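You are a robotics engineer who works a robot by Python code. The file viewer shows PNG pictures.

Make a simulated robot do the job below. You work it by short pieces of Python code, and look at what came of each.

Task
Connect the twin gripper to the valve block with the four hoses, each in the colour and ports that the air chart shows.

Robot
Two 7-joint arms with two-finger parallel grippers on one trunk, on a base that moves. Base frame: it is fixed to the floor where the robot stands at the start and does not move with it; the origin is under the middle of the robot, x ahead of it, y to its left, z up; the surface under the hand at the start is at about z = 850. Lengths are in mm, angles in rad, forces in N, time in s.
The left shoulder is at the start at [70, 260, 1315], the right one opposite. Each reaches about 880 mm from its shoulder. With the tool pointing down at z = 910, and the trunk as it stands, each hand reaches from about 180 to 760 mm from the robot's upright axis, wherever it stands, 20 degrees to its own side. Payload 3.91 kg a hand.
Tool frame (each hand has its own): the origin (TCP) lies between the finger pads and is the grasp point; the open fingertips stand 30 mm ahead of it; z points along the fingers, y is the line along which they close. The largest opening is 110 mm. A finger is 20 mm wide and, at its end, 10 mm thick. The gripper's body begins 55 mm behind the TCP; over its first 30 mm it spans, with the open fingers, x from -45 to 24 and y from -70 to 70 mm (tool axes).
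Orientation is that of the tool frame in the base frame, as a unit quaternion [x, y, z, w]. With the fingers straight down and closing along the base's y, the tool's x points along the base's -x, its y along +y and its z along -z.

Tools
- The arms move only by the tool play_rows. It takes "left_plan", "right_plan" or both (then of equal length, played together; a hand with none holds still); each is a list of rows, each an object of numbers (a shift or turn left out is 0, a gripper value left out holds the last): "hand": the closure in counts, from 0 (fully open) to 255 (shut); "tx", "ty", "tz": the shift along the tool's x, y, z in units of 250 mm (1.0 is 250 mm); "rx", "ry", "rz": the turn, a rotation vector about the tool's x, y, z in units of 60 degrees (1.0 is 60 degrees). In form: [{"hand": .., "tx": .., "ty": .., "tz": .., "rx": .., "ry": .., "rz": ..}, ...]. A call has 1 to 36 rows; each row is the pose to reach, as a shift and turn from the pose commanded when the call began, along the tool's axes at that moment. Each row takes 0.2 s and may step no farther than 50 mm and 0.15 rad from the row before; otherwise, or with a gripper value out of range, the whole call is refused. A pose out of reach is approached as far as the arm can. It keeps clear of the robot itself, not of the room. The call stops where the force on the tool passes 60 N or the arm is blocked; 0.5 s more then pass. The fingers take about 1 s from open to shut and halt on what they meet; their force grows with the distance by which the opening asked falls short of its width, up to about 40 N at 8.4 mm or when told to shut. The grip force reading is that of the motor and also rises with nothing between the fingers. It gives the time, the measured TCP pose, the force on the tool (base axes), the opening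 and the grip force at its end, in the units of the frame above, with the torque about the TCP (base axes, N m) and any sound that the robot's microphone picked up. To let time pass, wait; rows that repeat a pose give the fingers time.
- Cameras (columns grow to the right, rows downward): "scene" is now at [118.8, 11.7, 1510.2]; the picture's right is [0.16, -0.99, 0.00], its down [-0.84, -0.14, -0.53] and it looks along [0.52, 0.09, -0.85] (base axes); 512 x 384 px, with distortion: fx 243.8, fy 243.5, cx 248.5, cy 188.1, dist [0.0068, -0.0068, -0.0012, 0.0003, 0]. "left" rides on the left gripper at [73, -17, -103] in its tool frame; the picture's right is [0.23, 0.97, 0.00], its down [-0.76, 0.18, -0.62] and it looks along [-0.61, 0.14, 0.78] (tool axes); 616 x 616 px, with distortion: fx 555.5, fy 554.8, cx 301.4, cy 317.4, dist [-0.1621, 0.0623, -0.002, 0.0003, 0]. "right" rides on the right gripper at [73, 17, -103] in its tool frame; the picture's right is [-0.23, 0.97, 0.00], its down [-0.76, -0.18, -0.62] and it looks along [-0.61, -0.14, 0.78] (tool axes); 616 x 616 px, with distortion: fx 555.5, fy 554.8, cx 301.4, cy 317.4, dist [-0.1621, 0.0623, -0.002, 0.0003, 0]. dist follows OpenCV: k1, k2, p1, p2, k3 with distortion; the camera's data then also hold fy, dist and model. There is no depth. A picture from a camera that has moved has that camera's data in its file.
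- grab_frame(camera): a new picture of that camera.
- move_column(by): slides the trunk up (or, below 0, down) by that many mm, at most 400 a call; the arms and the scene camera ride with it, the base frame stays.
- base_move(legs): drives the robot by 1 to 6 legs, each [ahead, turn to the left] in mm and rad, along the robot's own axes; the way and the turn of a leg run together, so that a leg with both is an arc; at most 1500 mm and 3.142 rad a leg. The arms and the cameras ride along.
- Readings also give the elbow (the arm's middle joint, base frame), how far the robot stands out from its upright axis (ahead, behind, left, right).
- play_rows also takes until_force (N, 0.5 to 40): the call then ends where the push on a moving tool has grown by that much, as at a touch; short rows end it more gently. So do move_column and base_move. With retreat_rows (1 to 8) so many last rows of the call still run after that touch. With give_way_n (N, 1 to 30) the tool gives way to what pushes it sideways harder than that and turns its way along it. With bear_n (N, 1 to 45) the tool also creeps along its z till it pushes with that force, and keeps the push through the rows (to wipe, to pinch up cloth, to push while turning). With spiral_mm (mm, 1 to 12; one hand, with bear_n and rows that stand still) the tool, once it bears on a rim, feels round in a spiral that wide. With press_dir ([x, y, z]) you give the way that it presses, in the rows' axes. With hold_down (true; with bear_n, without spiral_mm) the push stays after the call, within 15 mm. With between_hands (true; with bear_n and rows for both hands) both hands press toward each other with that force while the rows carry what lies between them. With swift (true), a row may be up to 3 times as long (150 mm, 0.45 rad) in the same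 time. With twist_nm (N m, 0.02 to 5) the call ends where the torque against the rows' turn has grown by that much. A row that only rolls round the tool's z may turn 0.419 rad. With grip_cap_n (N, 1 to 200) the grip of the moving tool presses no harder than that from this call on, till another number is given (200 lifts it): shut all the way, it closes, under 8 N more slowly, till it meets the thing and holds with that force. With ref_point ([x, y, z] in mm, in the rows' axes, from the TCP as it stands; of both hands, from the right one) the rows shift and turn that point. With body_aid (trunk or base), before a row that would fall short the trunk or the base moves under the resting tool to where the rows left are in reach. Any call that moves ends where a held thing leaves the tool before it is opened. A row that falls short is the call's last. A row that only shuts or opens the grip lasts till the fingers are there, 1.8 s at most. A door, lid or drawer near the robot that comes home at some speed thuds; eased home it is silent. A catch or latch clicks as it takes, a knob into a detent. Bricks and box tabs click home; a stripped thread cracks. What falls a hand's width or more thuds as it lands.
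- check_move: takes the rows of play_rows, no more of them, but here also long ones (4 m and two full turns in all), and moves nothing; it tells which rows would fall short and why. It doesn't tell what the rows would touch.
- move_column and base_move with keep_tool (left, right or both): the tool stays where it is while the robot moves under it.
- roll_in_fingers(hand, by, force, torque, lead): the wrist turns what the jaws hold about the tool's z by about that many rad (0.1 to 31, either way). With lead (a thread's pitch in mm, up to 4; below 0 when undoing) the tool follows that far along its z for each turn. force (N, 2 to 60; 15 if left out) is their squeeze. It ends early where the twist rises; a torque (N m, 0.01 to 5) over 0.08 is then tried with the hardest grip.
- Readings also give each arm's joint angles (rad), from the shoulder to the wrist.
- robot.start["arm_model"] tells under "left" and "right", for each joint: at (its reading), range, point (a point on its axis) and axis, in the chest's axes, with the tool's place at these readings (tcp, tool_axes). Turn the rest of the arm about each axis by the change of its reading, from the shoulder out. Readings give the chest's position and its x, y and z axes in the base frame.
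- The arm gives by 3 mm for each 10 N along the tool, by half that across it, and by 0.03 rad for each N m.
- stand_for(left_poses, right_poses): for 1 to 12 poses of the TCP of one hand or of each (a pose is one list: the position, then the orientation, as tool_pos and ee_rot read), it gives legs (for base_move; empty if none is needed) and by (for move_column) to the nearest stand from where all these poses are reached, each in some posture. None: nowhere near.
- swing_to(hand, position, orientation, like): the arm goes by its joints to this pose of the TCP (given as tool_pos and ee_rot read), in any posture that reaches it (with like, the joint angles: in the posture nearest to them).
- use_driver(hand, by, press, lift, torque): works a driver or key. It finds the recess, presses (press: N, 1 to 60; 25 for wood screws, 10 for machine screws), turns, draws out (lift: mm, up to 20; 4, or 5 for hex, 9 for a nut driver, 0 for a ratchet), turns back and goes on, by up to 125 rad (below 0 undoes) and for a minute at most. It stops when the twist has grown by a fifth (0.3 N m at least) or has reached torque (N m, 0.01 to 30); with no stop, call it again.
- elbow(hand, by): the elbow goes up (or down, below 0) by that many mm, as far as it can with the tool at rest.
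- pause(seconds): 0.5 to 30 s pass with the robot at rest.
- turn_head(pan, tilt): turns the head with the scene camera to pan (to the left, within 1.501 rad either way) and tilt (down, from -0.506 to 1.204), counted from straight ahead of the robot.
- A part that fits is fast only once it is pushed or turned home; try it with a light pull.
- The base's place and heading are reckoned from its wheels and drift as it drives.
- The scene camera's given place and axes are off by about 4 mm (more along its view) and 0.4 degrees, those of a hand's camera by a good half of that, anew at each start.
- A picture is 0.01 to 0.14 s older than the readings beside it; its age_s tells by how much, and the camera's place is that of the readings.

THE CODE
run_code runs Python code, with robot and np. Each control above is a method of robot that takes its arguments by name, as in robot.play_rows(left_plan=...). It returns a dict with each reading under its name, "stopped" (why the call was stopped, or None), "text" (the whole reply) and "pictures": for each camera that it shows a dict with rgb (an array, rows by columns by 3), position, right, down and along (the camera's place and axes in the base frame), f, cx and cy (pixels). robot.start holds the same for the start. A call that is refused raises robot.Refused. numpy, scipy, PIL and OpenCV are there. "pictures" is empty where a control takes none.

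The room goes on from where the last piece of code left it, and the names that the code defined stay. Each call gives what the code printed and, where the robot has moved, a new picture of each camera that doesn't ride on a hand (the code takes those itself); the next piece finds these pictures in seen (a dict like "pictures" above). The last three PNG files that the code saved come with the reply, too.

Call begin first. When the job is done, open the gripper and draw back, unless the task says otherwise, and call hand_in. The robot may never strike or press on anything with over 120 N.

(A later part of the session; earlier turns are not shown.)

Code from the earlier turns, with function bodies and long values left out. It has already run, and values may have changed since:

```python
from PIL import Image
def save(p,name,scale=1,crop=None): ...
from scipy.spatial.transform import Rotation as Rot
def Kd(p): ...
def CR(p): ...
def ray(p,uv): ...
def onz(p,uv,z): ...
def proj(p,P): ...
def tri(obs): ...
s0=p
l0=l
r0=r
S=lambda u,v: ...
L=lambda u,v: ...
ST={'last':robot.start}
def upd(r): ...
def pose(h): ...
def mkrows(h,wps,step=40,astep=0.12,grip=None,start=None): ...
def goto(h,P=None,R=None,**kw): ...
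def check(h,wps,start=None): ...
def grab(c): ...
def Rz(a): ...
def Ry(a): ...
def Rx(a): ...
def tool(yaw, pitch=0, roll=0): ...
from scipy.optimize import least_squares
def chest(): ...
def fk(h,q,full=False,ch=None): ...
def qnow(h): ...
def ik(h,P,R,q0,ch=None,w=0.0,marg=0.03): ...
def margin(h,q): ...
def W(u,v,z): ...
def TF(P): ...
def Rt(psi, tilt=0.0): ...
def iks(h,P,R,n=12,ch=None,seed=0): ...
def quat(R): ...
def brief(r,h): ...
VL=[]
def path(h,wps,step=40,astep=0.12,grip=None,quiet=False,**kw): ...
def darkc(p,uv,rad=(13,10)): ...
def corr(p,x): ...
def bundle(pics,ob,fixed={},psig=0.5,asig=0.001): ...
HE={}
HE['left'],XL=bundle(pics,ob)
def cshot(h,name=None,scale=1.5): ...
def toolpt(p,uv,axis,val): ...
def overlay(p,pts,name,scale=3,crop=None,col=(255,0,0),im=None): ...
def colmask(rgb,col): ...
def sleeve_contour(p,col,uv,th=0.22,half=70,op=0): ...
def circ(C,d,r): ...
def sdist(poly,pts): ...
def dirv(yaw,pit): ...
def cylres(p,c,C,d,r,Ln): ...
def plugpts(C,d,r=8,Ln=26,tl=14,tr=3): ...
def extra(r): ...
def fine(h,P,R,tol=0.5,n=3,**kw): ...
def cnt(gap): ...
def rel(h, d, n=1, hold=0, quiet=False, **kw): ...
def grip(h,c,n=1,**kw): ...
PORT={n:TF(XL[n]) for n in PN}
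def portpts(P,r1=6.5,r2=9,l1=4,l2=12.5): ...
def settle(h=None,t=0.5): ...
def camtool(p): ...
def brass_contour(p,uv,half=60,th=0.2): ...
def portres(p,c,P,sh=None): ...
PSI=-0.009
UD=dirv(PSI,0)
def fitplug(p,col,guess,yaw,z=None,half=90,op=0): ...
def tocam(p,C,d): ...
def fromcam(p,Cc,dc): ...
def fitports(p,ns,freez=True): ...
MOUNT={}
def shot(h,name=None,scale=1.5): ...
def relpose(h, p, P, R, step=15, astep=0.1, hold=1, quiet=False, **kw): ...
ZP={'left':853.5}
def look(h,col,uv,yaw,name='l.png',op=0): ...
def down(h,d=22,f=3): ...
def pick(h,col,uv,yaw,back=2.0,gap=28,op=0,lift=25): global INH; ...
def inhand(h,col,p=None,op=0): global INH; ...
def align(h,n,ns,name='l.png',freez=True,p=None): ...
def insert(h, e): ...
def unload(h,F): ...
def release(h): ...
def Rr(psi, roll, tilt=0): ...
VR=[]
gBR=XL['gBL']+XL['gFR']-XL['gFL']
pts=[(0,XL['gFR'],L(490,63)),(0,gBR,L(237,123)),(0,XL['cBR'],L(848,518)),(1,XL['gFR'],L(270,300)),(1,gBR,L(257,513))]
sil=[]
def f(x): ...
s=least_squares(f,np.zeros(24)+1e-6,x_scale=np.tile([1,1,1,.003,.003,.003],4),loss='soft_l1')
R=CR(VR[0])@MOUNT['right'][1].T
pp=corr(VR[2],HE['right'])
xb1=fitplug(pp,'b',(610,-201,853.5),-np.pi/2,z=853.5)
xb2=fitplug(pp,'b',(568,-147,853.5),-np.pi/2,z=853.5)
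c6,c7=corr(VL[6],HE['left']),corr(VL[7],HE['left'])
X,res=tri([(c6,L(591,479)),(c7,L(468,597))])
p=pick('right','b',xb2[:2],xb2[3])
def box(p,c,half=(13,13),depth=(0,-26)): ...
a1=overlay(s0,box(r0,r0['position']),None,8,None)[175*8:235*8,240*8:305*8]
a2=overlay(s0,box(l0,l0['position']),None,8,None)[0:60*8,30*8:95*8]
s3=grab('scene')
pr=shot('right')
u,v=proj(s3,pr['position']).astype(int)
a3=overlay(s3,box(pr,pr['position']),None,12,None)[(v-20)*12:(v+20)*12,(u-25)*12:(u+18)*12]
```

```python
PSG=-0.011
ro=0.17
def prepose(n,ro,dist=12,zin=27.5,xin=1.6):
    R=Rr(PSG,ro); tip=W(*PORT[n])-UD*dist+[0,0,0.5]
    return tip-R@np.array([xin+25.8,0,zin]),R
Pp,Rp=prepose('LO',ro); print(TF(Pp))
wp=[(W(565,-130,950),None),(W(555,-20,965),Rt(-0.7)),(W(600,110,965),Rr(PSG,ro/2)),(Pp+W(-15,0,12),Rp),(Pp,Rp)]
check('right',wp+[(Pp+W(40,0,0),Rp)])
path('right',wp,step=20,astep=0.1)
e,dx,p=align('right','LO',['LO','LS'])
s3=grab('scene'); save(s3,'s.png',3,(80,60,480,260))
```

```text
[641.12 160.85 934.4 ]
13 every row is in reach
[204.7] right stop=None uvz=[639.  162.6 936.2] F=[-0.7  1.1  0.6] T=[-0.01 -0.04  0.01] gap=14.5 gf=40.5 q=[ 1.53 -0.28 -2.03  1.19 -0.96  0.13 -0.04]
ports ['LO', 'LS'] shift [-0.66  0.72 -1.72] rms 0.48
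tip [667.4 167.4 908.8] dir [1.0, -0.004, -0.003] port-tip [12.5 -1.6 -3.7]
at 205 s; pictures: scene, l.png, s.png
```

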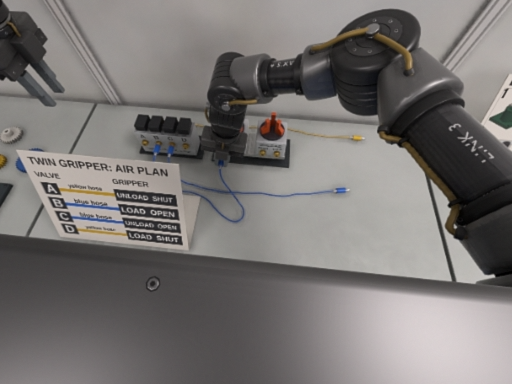

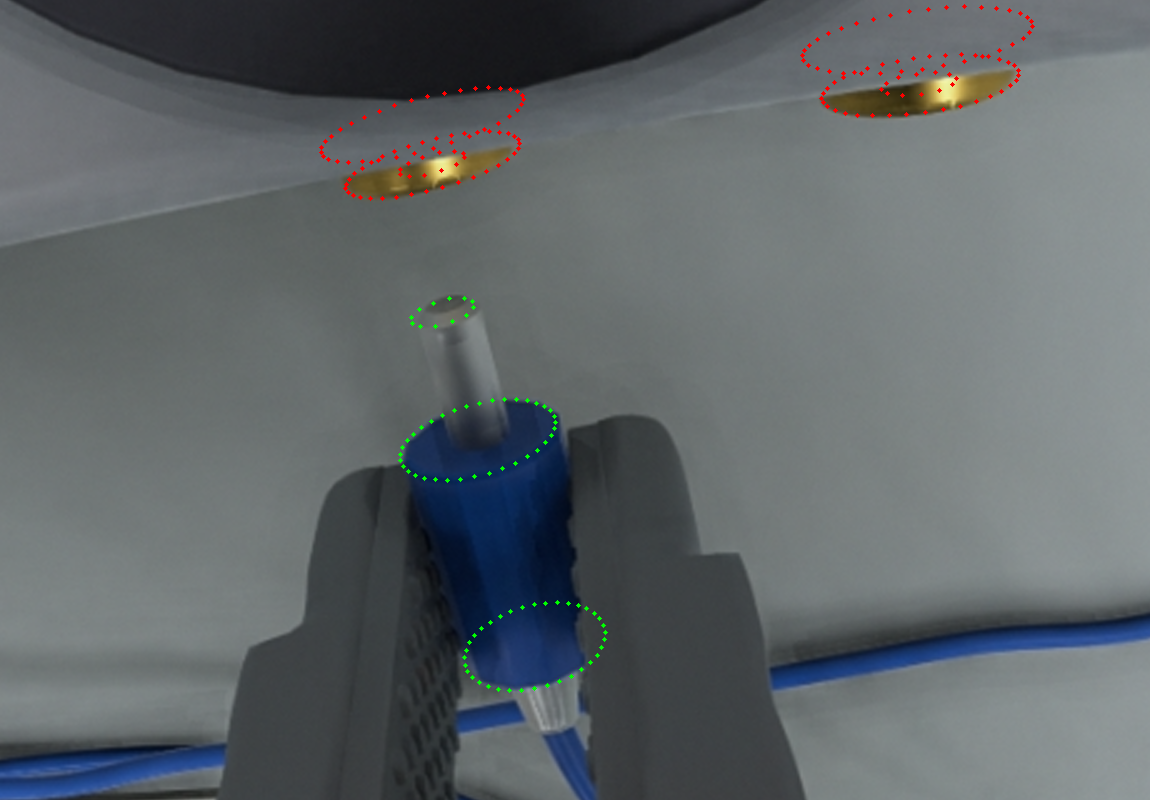

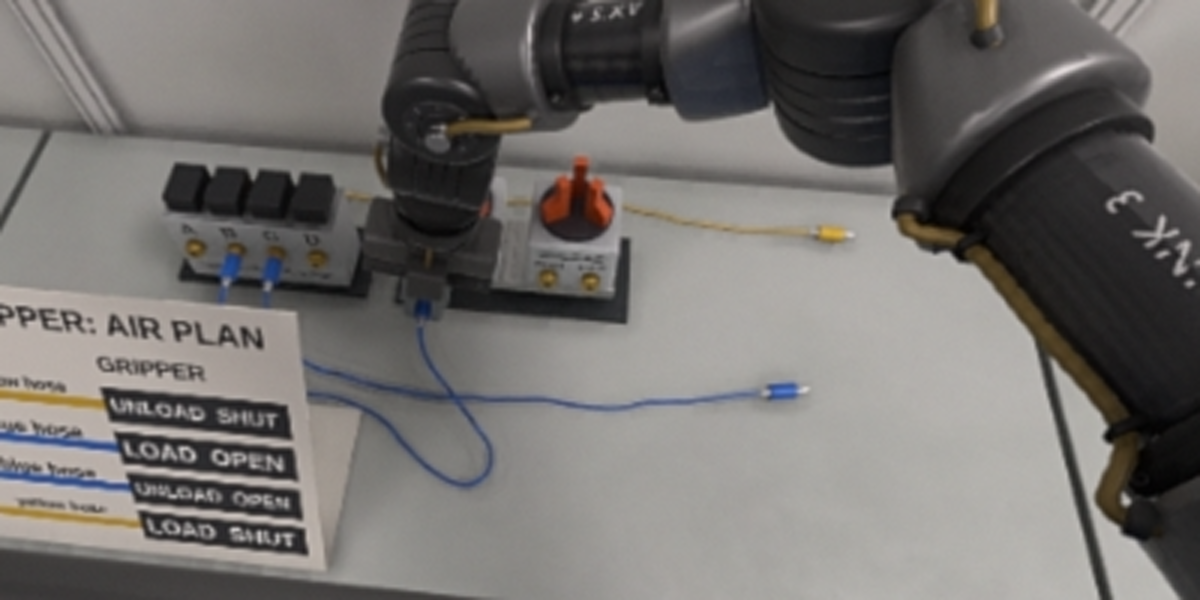

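```python
rel('right',(0,-1.6,-2.8),hold=2)
e,dx,p=align('right','LO',['LO','LS'])
```

```text
[205.4] right stop=None uvz=[637.4 160.7 932.9] F=[-0.6 -0.4  0. ] T=[0.04 0.   0.01] gap=14.5 gf=39.5 q=[ 1.52 -0.28 -2.03  1.2  -0.96  0.13 -0.04]
ports ['LO', 'LS'] shift [-0.04  0.32 -0.38] rms 0.43
tip [667.7 165.4 906.5] dir [1.0, -0.005, -0.004] port-tip [12.8 -0.  -0. ]
at 205 s; pictures: scene, l.png
```

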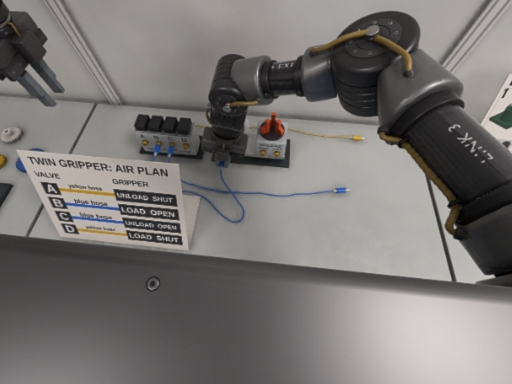

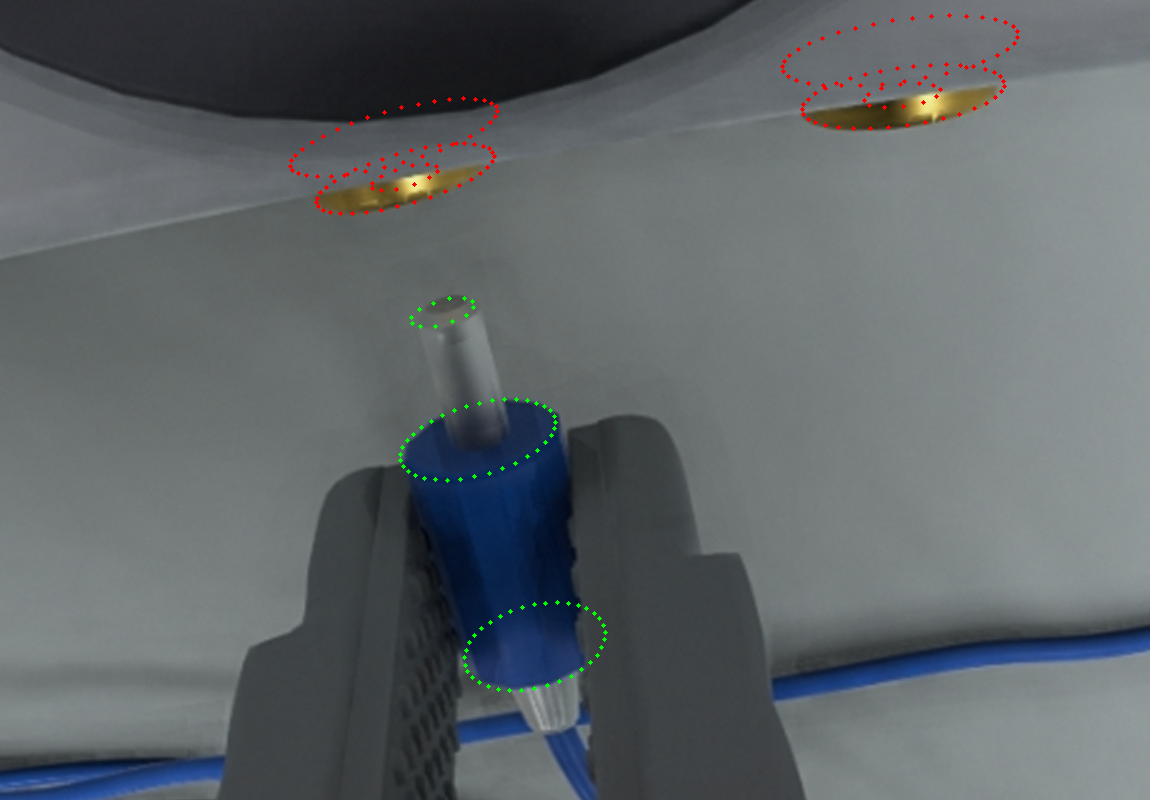

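```python
sn,F=insert('right',e+[0,0.2,0])
if sn: print(unload('right',F))
```

```text
>> heard: snap
0.7:[0, 1, 0] 2.4:[-1, 0, 0] 3.0:[-2, -1, 1] 3.3:[-6, 0, 3] 8.1:[-2, 0, 2] 8.6:[-3, 0, 3] 9.9:[-5, -1, 3] 10.8:[-7, -1, 3] 10.9:[-10, -1, 3] 11.3:[-11, 0, 3] 17.0:[-10, 0, 4]* 17.0:[-14, 0, 5] 17.3:[-18, -1, 6] 17.4:[-22, 0, 5]
pull test [1.5 1.5 4.2] [3.3 2.6 3.9] 666.9 666.8
False
at 219 s; pictures: scene
```

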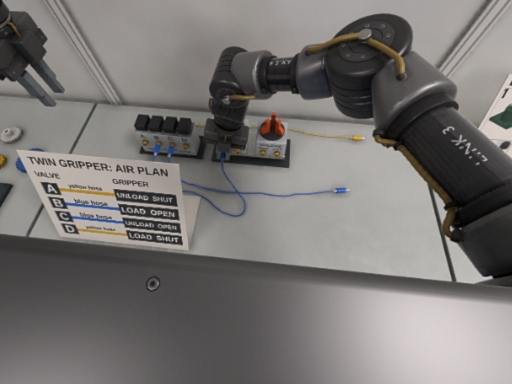

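```python
def unload(h,F):
    r=rel(h,(F[0]/1.95,0,0),n=3,hold=3,quiet=True); F=TF(r[h+'_force']); u1=TF(r[h+'_tool_pos'])[0]
    tot=0
    for i in range(4):
        r=rel(h,(-1.5,0,0),hold=3,quiet=True); F2=TF(r[h+'_force']); u2=TF(r[h+'_tool_pos'])[0]
        if F2[0]>5.5: break
    print('pull test',F.round(1),F2.round(1),u1.round(1),u2.round(1))
    r=rel(h,F2*[1/2.2,1/3,1/3],hold=2,quiet=True)
    return F2[0]>5
ok=unload('right',np.zeros(3)); print(ok)
if ok:
    grip('right',cnt(27),2)
    rel('right',(-5,-8,45),n=4)
    path('right',[(W(625,100,1000),Rr(0,0.1))])
    p=cshot('right','l.png')
```

```text
pull test [2.6 2.9 4.3] [9.9 2.6 2.5] 666.8 666.0
True
[225.0] right stop=None uvz=[664.9 160.2 932.6] F=[-0.7  0.1 -0.1] T=[ 0.01 -0.   -0.01] gap=27.6 gf=0.0 q=[ 1.52 -0.3  -2.05  1.06 -0.96  0.2  -0.12]
[226.3] right stop=None uvz=[659.1 152.9 977.6] F=[ 0.1 -1.  -0.1] T=[-0.03 -0.    0.  ] gap=27.6 gf=0.1 q=[ 1.6  -0.25 -1.98  1.21 -1.01  0.18 -0.06]
[227.2] right stop=None uvz=[ 626.5  100.3 1001.1] F=[ 0.2 -0.7  0.3] T=[ 0.01  0.01 -0.01] gap=27.6 gf=0.0 q=[ 1.66 -0.13 -1.95  1.48 -1.09  0.12  0.06]
at 227 s; pictures: scene, l.png
```

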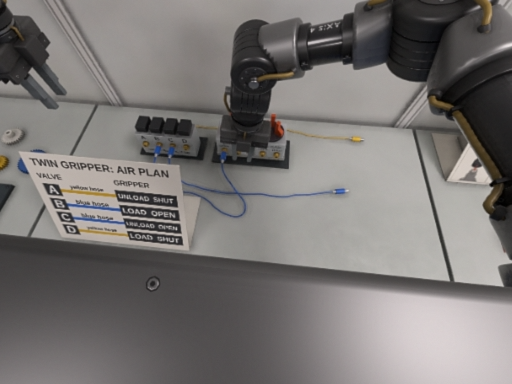

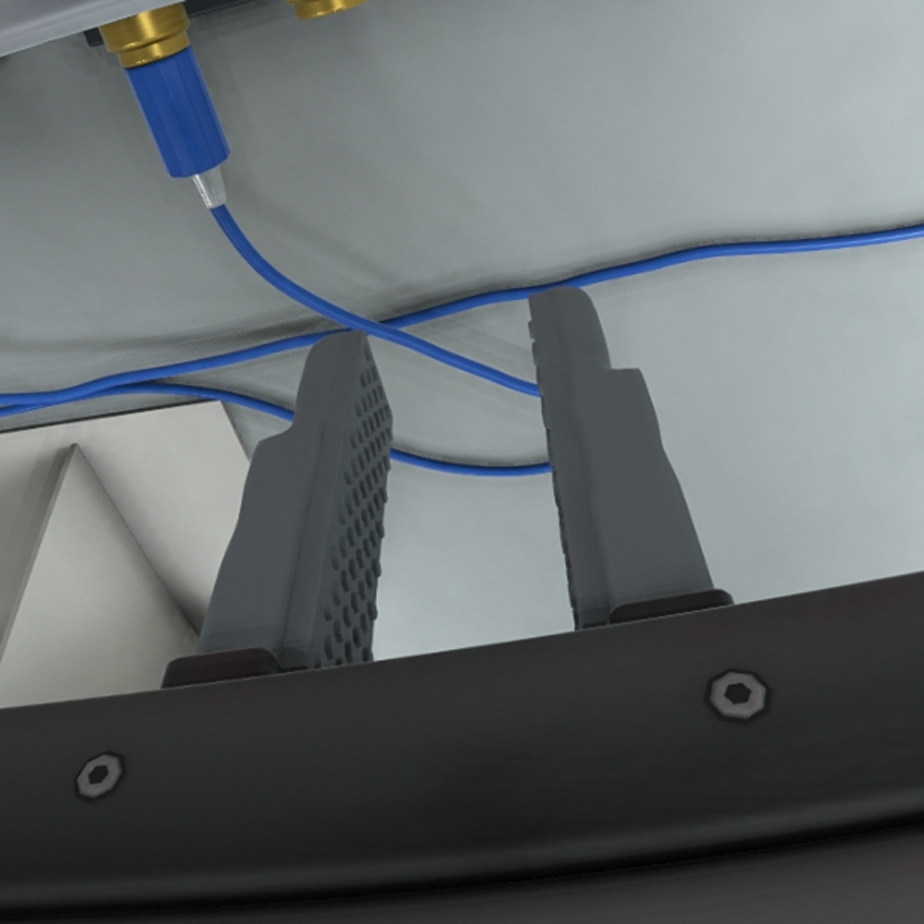

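```python
path('right',[(W(600,-100,1000),Rt(-0.8)),(W(609,-194,960),Rt(np.radians(-80))),(W(609,-194,930),None)],step=30)
p=pick('right','b',(609,-194),np.radians(-80))
inhand('right','b',p)
Pp,Rp=prepose('UO',0,13)
wp=[(W(605,-185,950),None),(W(580,-90,960),Rt(-0.7)),(W(605,20,960),Rt(PSG)),(Pp+W(-15,0,10),Rp),(Pp,Rp)]
path('right',wp,step=20,astep=0.1)
e,dx,p=align('right','UO',['UO','US'])
s3=grab('scene'); save(s3,'s.png',3,(80,60,480,260))
```

```text
[230.5] right stop=None uvz=[ 608.6 -194.5  927.6] F=[ 0.6  0.2 -0.2] T=[0.   0.02 0.01] gap=27.6 gf=0.0 q=[ 1.5   0.55 -1.99  1.87 -1.15 -0.19  1.1 ]
plug fit [ 608.6 -195.   853.5] yaw -80.1 rms 0.51
 in tool [-0.  -0.7 74.6] [1.   0.01 0.  ]
plug fit [ 609.  -194.6  853.5] yaw -80.3 rms 0.58
 in tool [ 1.4  0.2 43.5] [1. 0. 0.]
down True [ 611.1 -193.1  879.3] [ 0.2  0.4 -0.2]
plug fit [ 609.3 -195.1  853. ] yaw -79.8 rms 0.98
 in tool [ 1.2  0.3 27.7] [ 1.   -0.01 -0.  ]
[236.0] right stop=None uvz=[ 609.7 -191.5  882.1] F=[-0.5 -0.6  0.2] T=[-0.01 -0.03 -0.02] gap=14.4 gf=40.2 q=[ 1.4   0.54 -2.    1.76 -1.08 -0.24  1.02]
[237.2] right stop=None uvz=[ 609.7 -193.6  907.2] F=[ 0.1 -0.4  0.1] T=[0.   0.02 0.  ] gap=14.4 gf=40.7 q=[ 1.44  0.55 -1.98  1.82 -1.13 -0.22  1.06]
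inhand [ 2.23  0.02 -0.  ] z 27.7 rms 1.27
[241.9] right stop=None uvz=[636.5  49.9 934.1] F=[ 0.1  0.8 -0.1] T=[-0.01  0.    0.02] gap=14.4 gf=40.3 q=[ 1.54 -0.1  -2.02  1.42 -1.13  0.03 -0.04]
ports ['UO', 'US'] shift [-0.92 -1.43 -2.17] rms 0.52
tip [665.8  49.3 906.9] dir [1.0, -0.009, 0.011] port-tip [12.4 -1.6 -2.3]
at 242 s; pictures: scene, g.png, l.png, s.png
```

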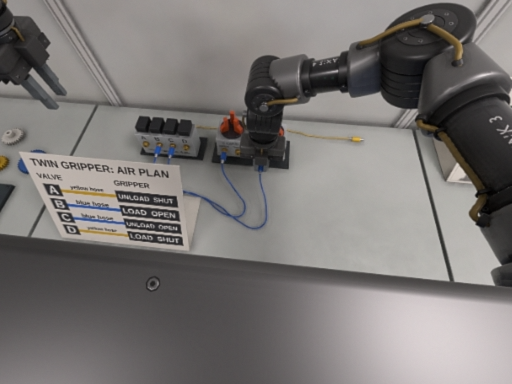

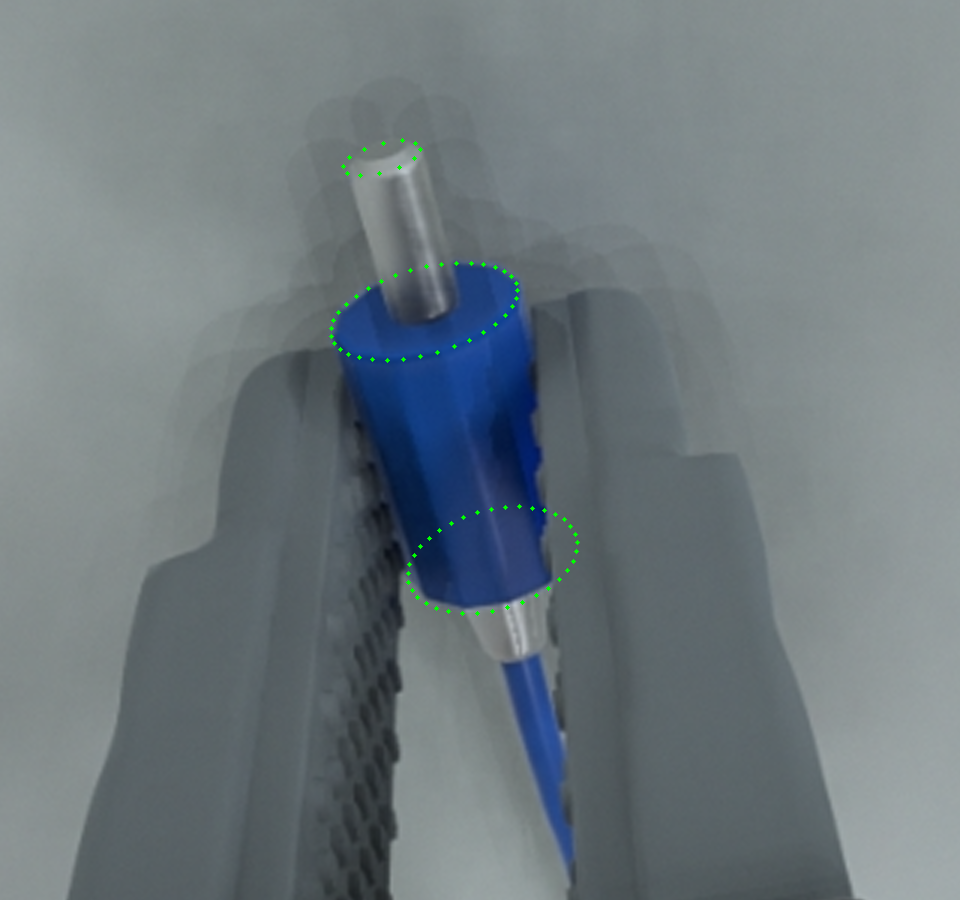

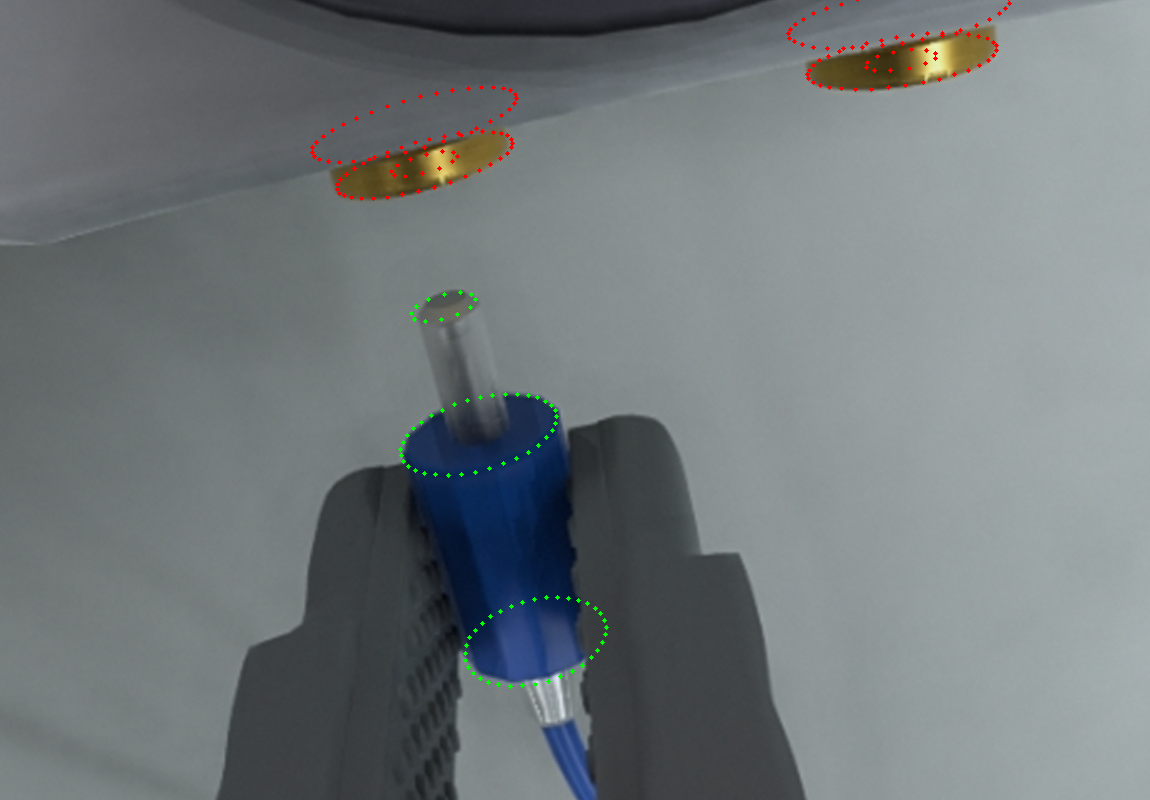

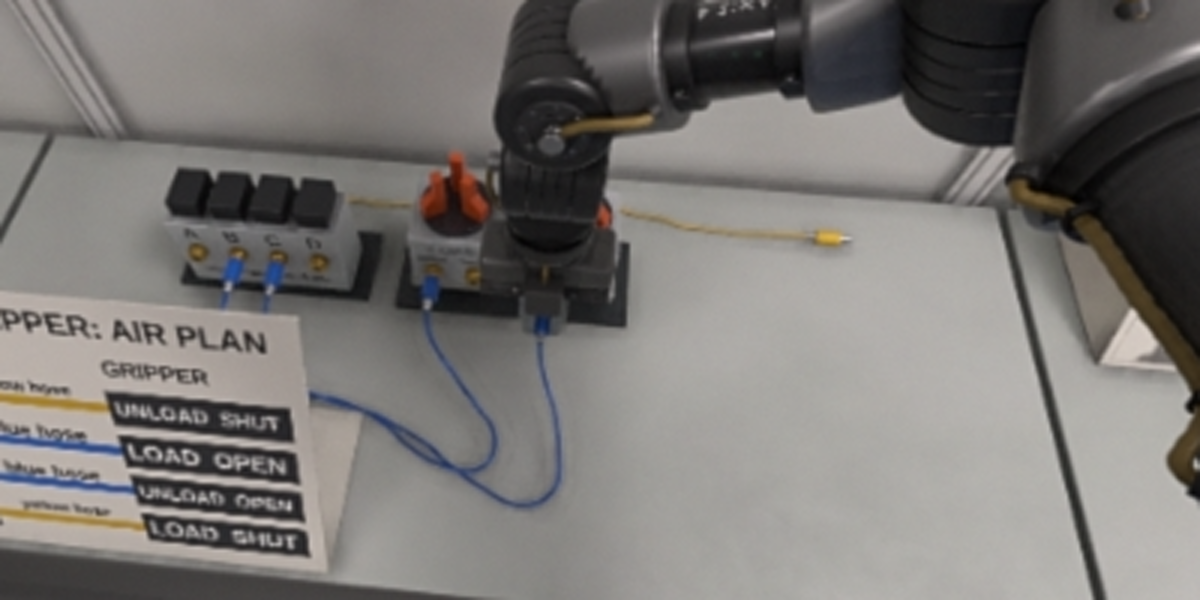

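```python
rel('right',(0,-1.6,-1.0),hold=2)
e,dx,p=align('right','UO',['UO','US'],name=None)
sn,F=insert('right',e+[0,0,1.1])
if sn:
    ok=unload('right',F)
    if ok:
        release('right')
        path('right',[(W(625,30,1000),None)])
        p=cshot('right','l.png')
```

```text
[242.5] right stop=None uvz=[637.9  50.  932.9] F=[ 0.8 -0.2  0. ] T=[ 0.02  0.01 -0.03] gap=14.4 gf=40.0 q=[ 1.53 -0.1  -2.02  1.41 -1.12  0.03 -0.04]
ports ['UO', 'US'] shift [-0.04 -0.01  0.27] rms 0.5
tip [666.8  50.1 908. ] dir [1.0, -0.008, 0.011] port-tip [12.2 -1.  -0.9]
   >> heard: snap
0.6:[1, 1, 0] 0.1:[-1, 0, -1] 1.6:[-4, 1, 1] 4.1:[-3, 1, 2] 4.9:[-5, 0, 1] 7.0:[-4, 1, 1] 8.3:[-7, 0, 2] 8.7:[-9, -1, 5] 10.0:[-11, 0, 3] 12.7:[-9, 0, 2]* 15.0:[-10, 0, 2] 15.1:[-14, -2, 3] 15.2:[-20, -1, 5]
pull test [3.2 1.9 2.5] [5.6 2.7 2.5] 664.8 664.6
[256.4] right stop=None uvz=[663.8  49.9 934.5] F=[ 0.1 -0.1  0.3] T=[ 0.   -0.03  0.  ] gap=27.3 gf=0.2 q=[ 1.54 -0.12 -2.04  1.29 -1.12  0.09 -0.13]
[257.7] right stop=None uvz=[661.2  48.5 984.5] F=[0.3 0.  0.2] T=[-0.02 -0.01  0.  ] gap=27.3 gf=0.0 q=[ 1.62 -0.09 -1.97  1.38 -1.19  0.12 -0.08]
[258.5] right stop=None uvz=[624.1  31.  998.8] F=[-0.4  0.2  0.3] T=[ 0.01 -0.03 -0.01] gap=27.3 gf=0.0 q=[ 1.66 -0.02 -1.95  1.62 -1.19  0.06  0.07]
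at 259 s; pictures: scene, l.png
```

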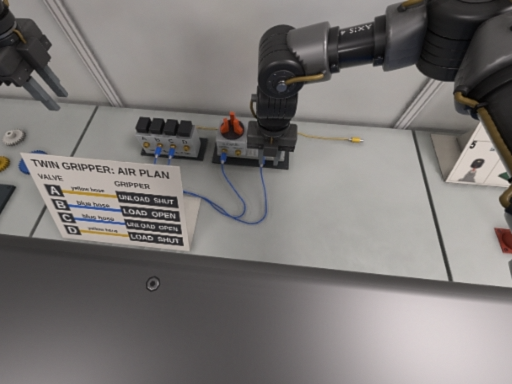

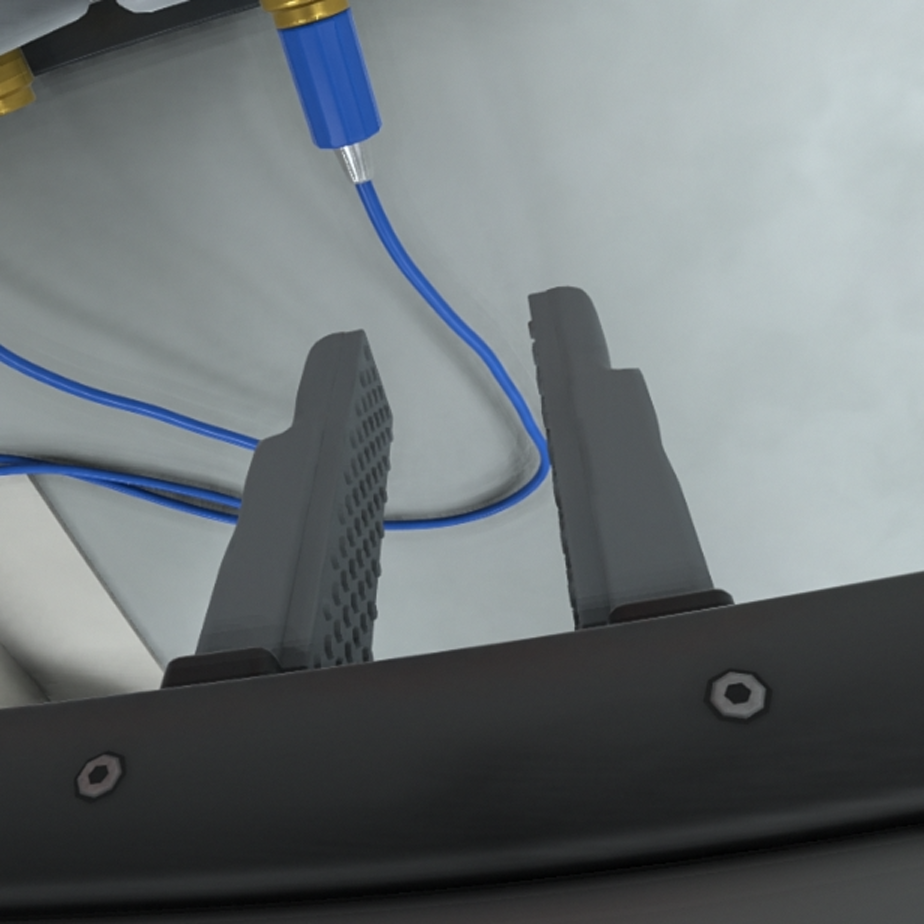

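```python
path('right',[(W(600,-100,1080),Rt(-0.7)),(W(580,-320,1100),Rt(-np.pi/2))])
r=upd(robot.move_column(by=100)); brief(r,'left')
def arm(h): 
    pts=TF(fk(h,qnow(h),True)[2]); print(h,'elbow',TF(ST['last'][h+'_elbow']).round(),'j5',pts[4].round(),'j6',pts[5].round())
wp=[(W(620,250,1200),None),(W(580,100,1150),None),(W(450,100,1050),None)]
check('left',wp); path('left',wp); arm('left')
wp=[(W(380,150,990),None),(W(350,180,950),None)]
check('left',wp); path('left',wp,step=20); arm('left')
p,x=look('left','y',(344,189),np.pi/2)
```

```text
[261.8] right stop=None uvz=[ 580.  -321.9 1099.1] F=[0.3 0.1 0.5] T=[0.03 0.01 0.01] gap=27.3 gf=0.0 q=[ 2.02  0.92 -2.11  2.14 -1.28  0.14  1.15]
[263.6] left stop=None uvz=[ 602.7  467.9 1290.7] F=[ 0.   0.2 -0.6] T=[0.   0.02 0.05] gap=27.3 gf=0.0 q=[ 2.39  0.96 -2.32  1.96 -1.36  0.39  0.88]
10 every row is in reach
[267.4] left stop=None uvz=[ 448.6   99.9 1049.4] F=[ 0.2 -0.5 -1. ] T=[-0.   -0.02 -0.02] gap=27.3 gf=0.1 q=[ 1.6  -0.06 -2.14  2.23 -1.07 -0.32  2.21]
left elbow [ 596.  248. 1425.] j5 [ 469.   87. 1313.] j6 [ 450.  101. 1239.]
3 every row is in reach
[269.7] left stop=None uvz=[349.9 180.7 950.2] F=[0.5 0.2 0. ] T=[ 0.01 -0.01 -0.01] gap=27.3 gf=0.0 q=[ 1.22  0.   -2.37  2.31 -1.18 -0.79  2.31]
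left elbow [ 567.  275. 1278.] j5 [ 392.  145. 1195.] j6 [ 351.  182. 1140.]
plug fit [340.1 193.  853.5] yaw 89.5 rms 0.24
 in tool [11.8 -9.1 96.6] [ 1.    0.01 -0.  ]
at 270 s; pictures: scene, l.png
```

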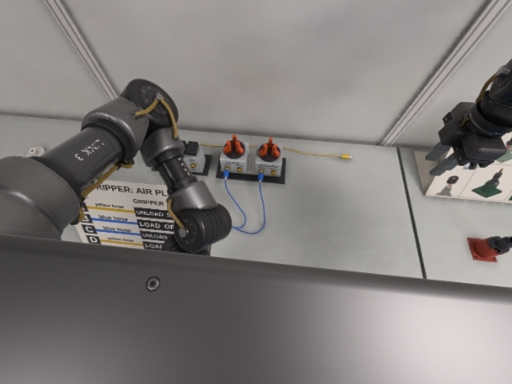

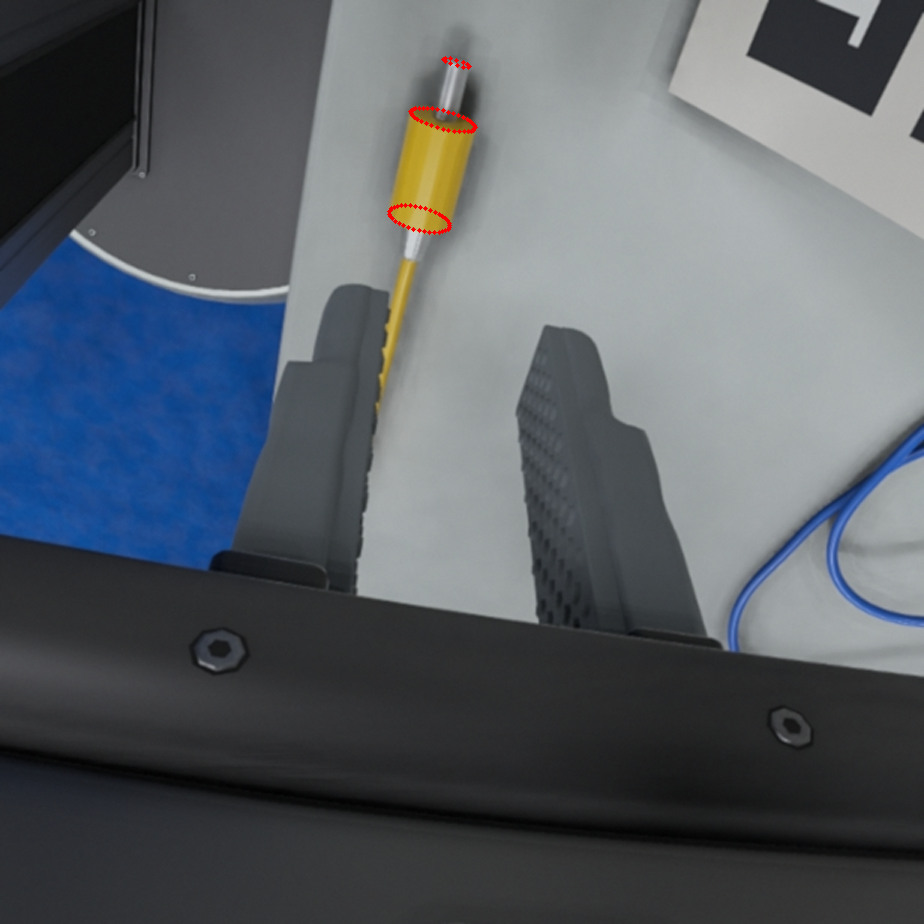

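```python
relpose('left',p,W(x[0],x[1]-2,920),Rt(x[3])); arm('left')
p=pick('left','y',x[:2],x[3]); arm('left')
inhand('left','y',p)
```

```text
[270.9] left stop=None uvz=[341.3 191.3 921.3] F=[-0.1  0.  -0.7] T=[-0.05 -0.02 -0.01] gap=27.3 gf=0.0 q=[ 1.11  0.09 -2.35  2.24 -1.2  -0.86  2.17]
left elbow [ 551.  309. 1240.] j5 [ 389.  158. 1162.] j6 [ 341.  191. 1111.]
plug fit [340.2 193.6 853.5] yaw 89.6 rms 0.31
 in tool [ 1.9 -0.3 66.7] [ 1.  0. -0.]
plug fit [342.2 193.2 853.5] yaw 89.5 rms 0.36
 in tool [ 1.5  0.  42.5] [ 1.   -0.01 -0.  ]
down True [340.2 189.8 880.1] [-0.6 -0.2  0.6]
plug fit [340.5 194.6 854. ] yaw 89.3 rms 0.55
 in tool [ 2.3 -0.1 26. ] [1.   0.01 0.  ]
[276.0] left stop=None uvz=[341.4 190.4 880.3] F=[-0.1  0.1  0.3] T=[ 0.02 -0.    0.02] gap=14.3 gf=39.7 q=[ 0.96  0.22 -2.22  2.09 -1.18 -0.9   1.9 ]
[277.1] left stop=None uvz=[341.2 189.  906.2] F=[0.5 0.7 0.3] T=[-0.01  0.    0.  ] gap=14.3 gf=39.8 q=[ 1.    0.18 -2.23  2.18 -1.29 -0.88  2.07]
left elbow [ 528.  341. 1213.] j5 [ 393.  160. 1146.] j6 [ 340.  189. 1097.]
inhand [ 1.93 -0.01 -0.01] z 26.0 rms 0.92
at 277 s; pictures: scene, g.png
```

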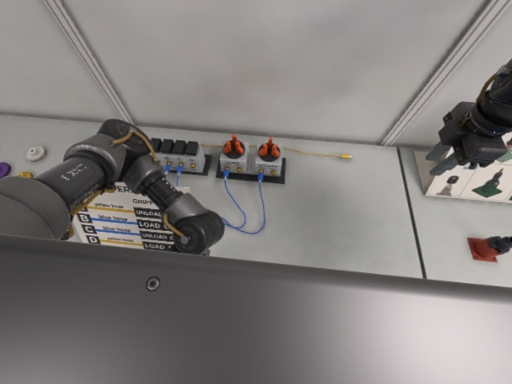

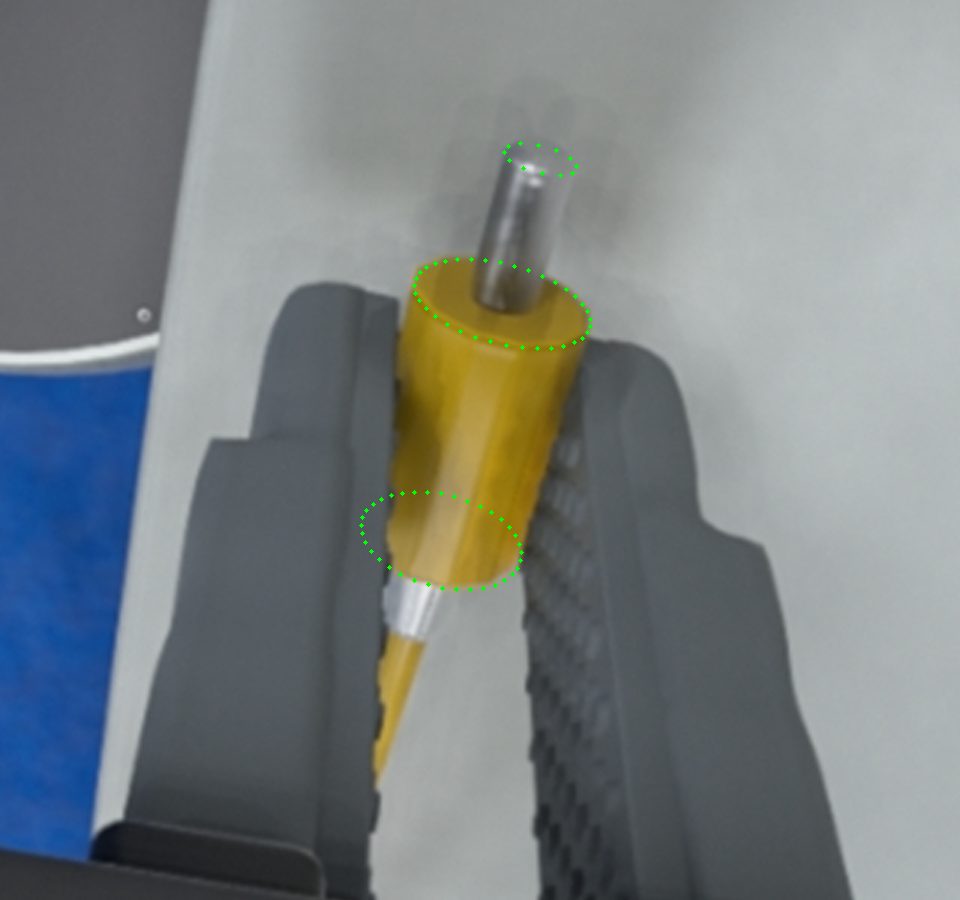

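```python
wp=[(W(345,185,980),None),(W(400,155,1010),None),(W(450,108,1020),None),(W(610,108,1020),None)]
check('left',wp); path('left',wp,step=20); arm('left')
wp=[(W(620,200,1010),Rt(np.pi/2-0.2)),(W(625,320,1000),Rt(0.9)),(W(628,408,990),Rt(PSI))]
path('left',wp,step=20,astep=0.1)
s3=grab('scene'); save(s3,'s.png',3,(80,80,480,280))
p=cshot('left','l.png')
```

```text
9 every row is in reach
[281.6] left stop=None uvz=[ 611.1  108.1 1018.2] F=[ 0.5 -0.6  0.1] T=[-0.02 -0.03 -0.01] gap=14.3 gf=40.3 q=[ 1.52  0.11 -2.07  1.68 -1.08 -0.1   1.56]
left elbow [ 599.  313. 1397.] j5 [ 619.  106. 1286.] j6 [ 612.  106. 1209.]
[286.6] left stop=None uvz=[627.1 408.8 990.7] F=[ 0.7 -0.4  0.4] T=[0.03 0.03 0.03] gap=14.3 gf=39.9 q=[ 1.5   0.8  -2.14  1.69 -0.96 -0.12 -0.7 ]
at 287 s; pictures: scene, s.png, l.png
```

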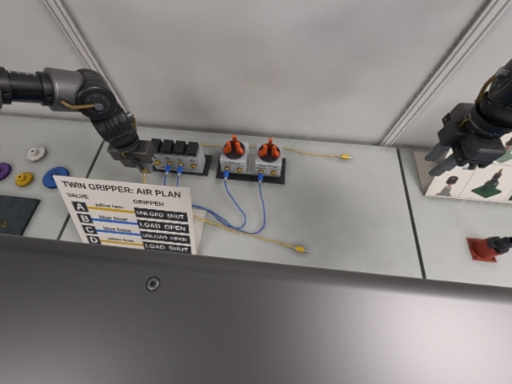

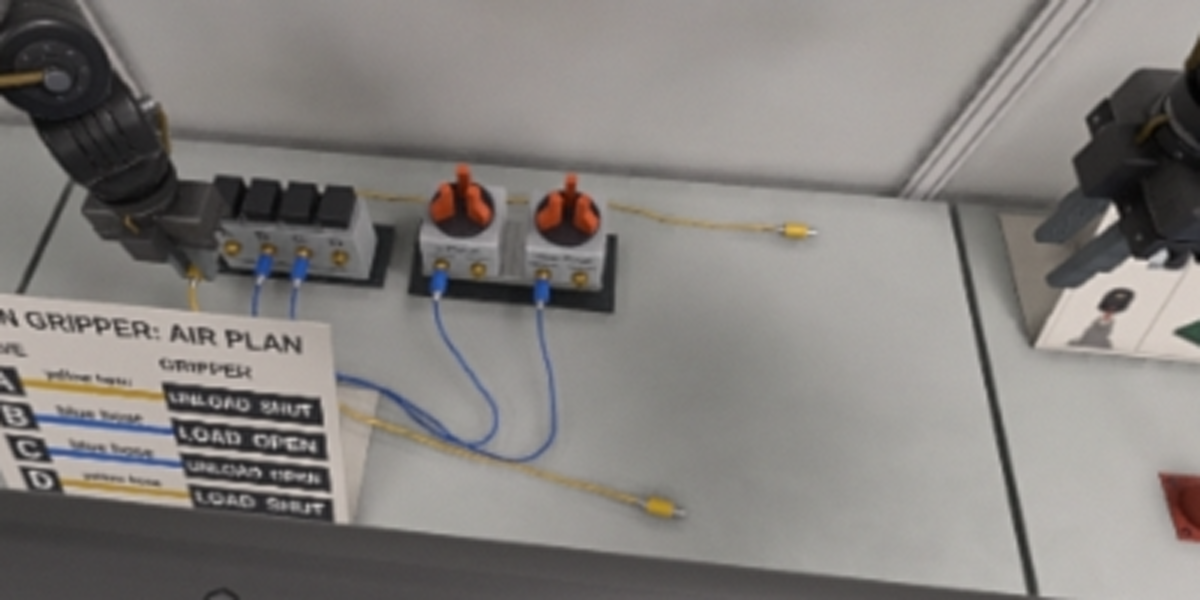

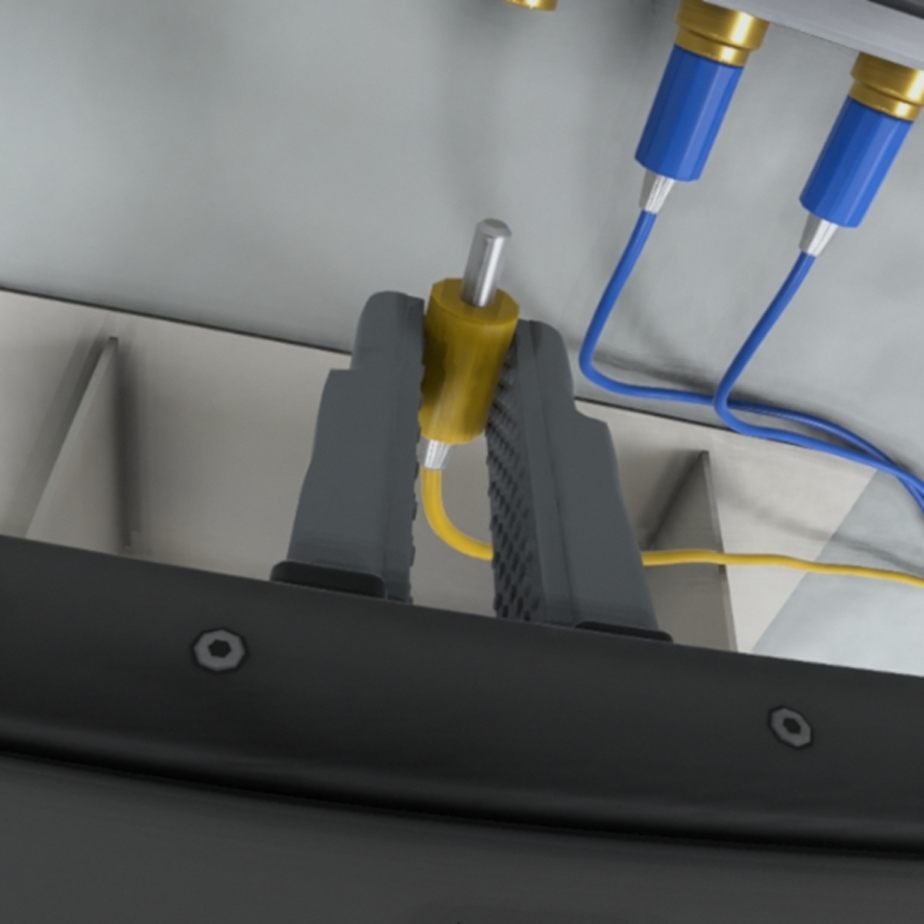

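```python
Pp,Rp=prepose('A',0,13,26,1.9)
path('left',[(Pp+W(-10,0,15),Rt(PSI)),(Pp,Rt(PSI))],step=12)
e,dx,p=align('left','A',['A','B'],name=None)
rel('left',(e[0]-11,e[1],e[2]+1.0),hold=2)
e,dx,p=align('left','A',['A','B'])
```

```text
[288.3] left stop=None uvz=[642.5 409.  931.7] F=[ 0.4 -0.3  0.3] T=[ 0.    0.   -0.03] gap=14.3 gf=40.1 q=[ 1.37  0.72 -2.15  1.49 -0.85 -0.1  -0.79]
ports ['A', 'B'] shift [-1.27 -0.02 -0.35] rms 0.43
tip [671.2 409.7 905.3] dir [1.0, 0.006, 0.002] port-tip [10.8 -1.1  1.2]
[289.1] left stop=None uvz=[642.5 406.9 934.4] F=[-0.7 -0.3  0.1] T=[-0.02 -0.03  0.03] gap=14.3 gf=40.5 q=[ 1.37  0.72 -2.14  1.5  -0.86 -0.11 -0.78]
ports ['A', 'B'] shift [-1.12  0.72 -0.93] rms 0.43
tip [671.4 409.2 907.1] dir [1.0, 0.006, 0.004] port-tip [10.8  0.1 -1.3]
at 289 s; pictures: scene, l.png
```

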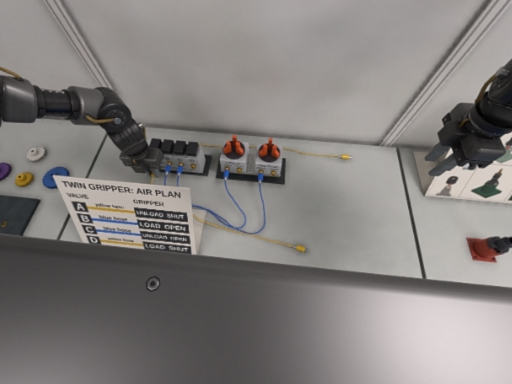

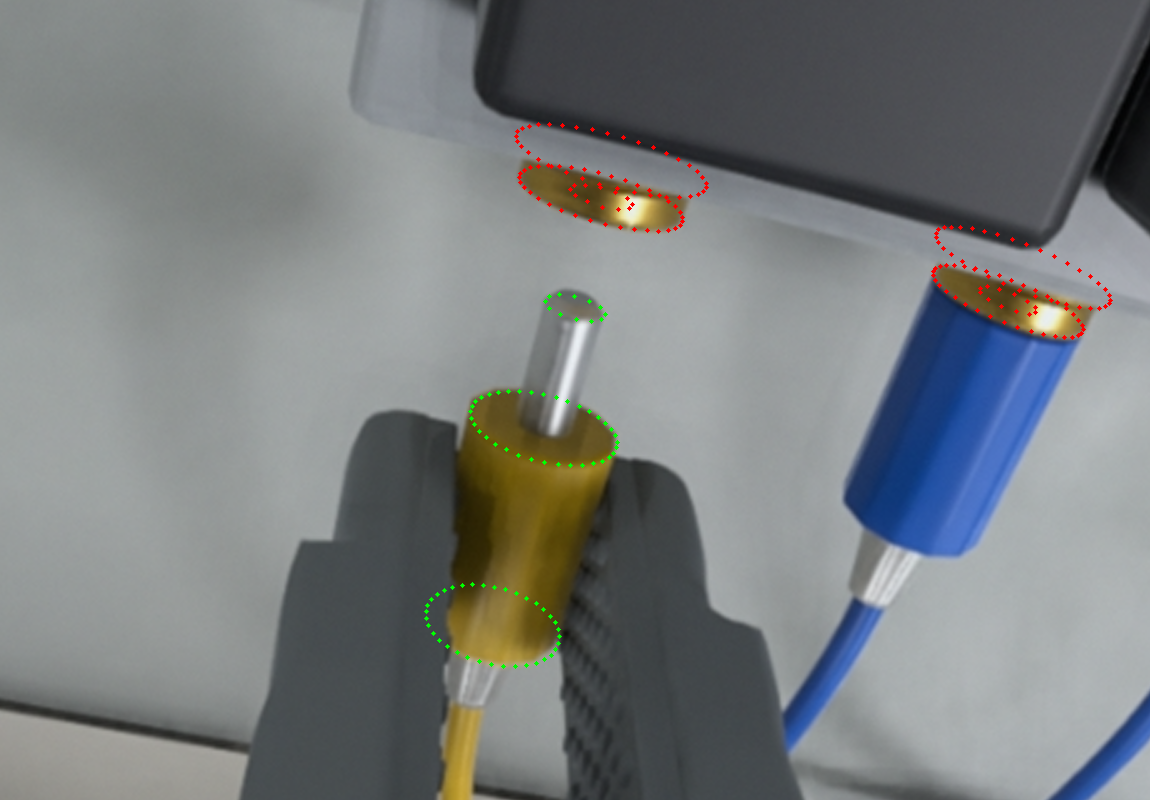

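```python
sn,F=insert('left',e+[0,0,1.2])
if sn:
    ok=unload('left',F)
    if ok:
        release('left')
        path('left',[(W(640,370,1030),Rt(np.pi/2))])
        p=cshot('left','l.png')
        s3=grab('scene'); save(s3,'s.png',3,(80,80,480,280))
```

```text
>> heard: snap
-0.5:[0, 0, 0] 0.9:[0, -1, 0] 1.6:[-1, 0, -1] 2.8:[-2, -1, -2] 4.5:[-4, -1, -2] 7.8:[-4, 1, -2] 7.7:[-6, 1, 1] 9.4:[-8, 1, 1] 9.5:[-11, -1, 1] 12.5:[-9, 0, 0]* 14.3:[-8, -1, -2] 14.5:[-11, -1, -1] 14.5:[-14, -1, -1] 14.6:[-20, -2, 2]
pull test [-0.7  3.3  0. ] [ 6.5  1.7 -2. ] 667.5 667.3
[305.9] left stop=None uvz=[666.3 409.  934.7] F=[-0.3 -0.9  0.3] T=[-0.03 -0.    0.02] gap=27.5 gf=0.0 q=[ 1.37  0.68 -2.13  1.4  -0.87 -0.05 -0.82]
[307.1] left stop=None uvz=[662.4 407.8 984.4] F=[1.4 0.3 0.4] T=[ 0.01  0.03 -0.04] gap=27.5 gf=0.0 q=[ 1.49  0.73 -2.14  1.54 -0.94 -0.05 -0.75]
[310.4] left stop=None uvz=[ 639.2  370.6 1029.7] F=[ 0.1  0.6 -0.1] T=[ 0.04  0.02 -0.02] gap=27.5 gf=0.0 q=[ 1.43  0.78 -1.85  1.72 -1.21 -0.15  0.94]
at 310 s; pictures: scene, l.png, s.png
```

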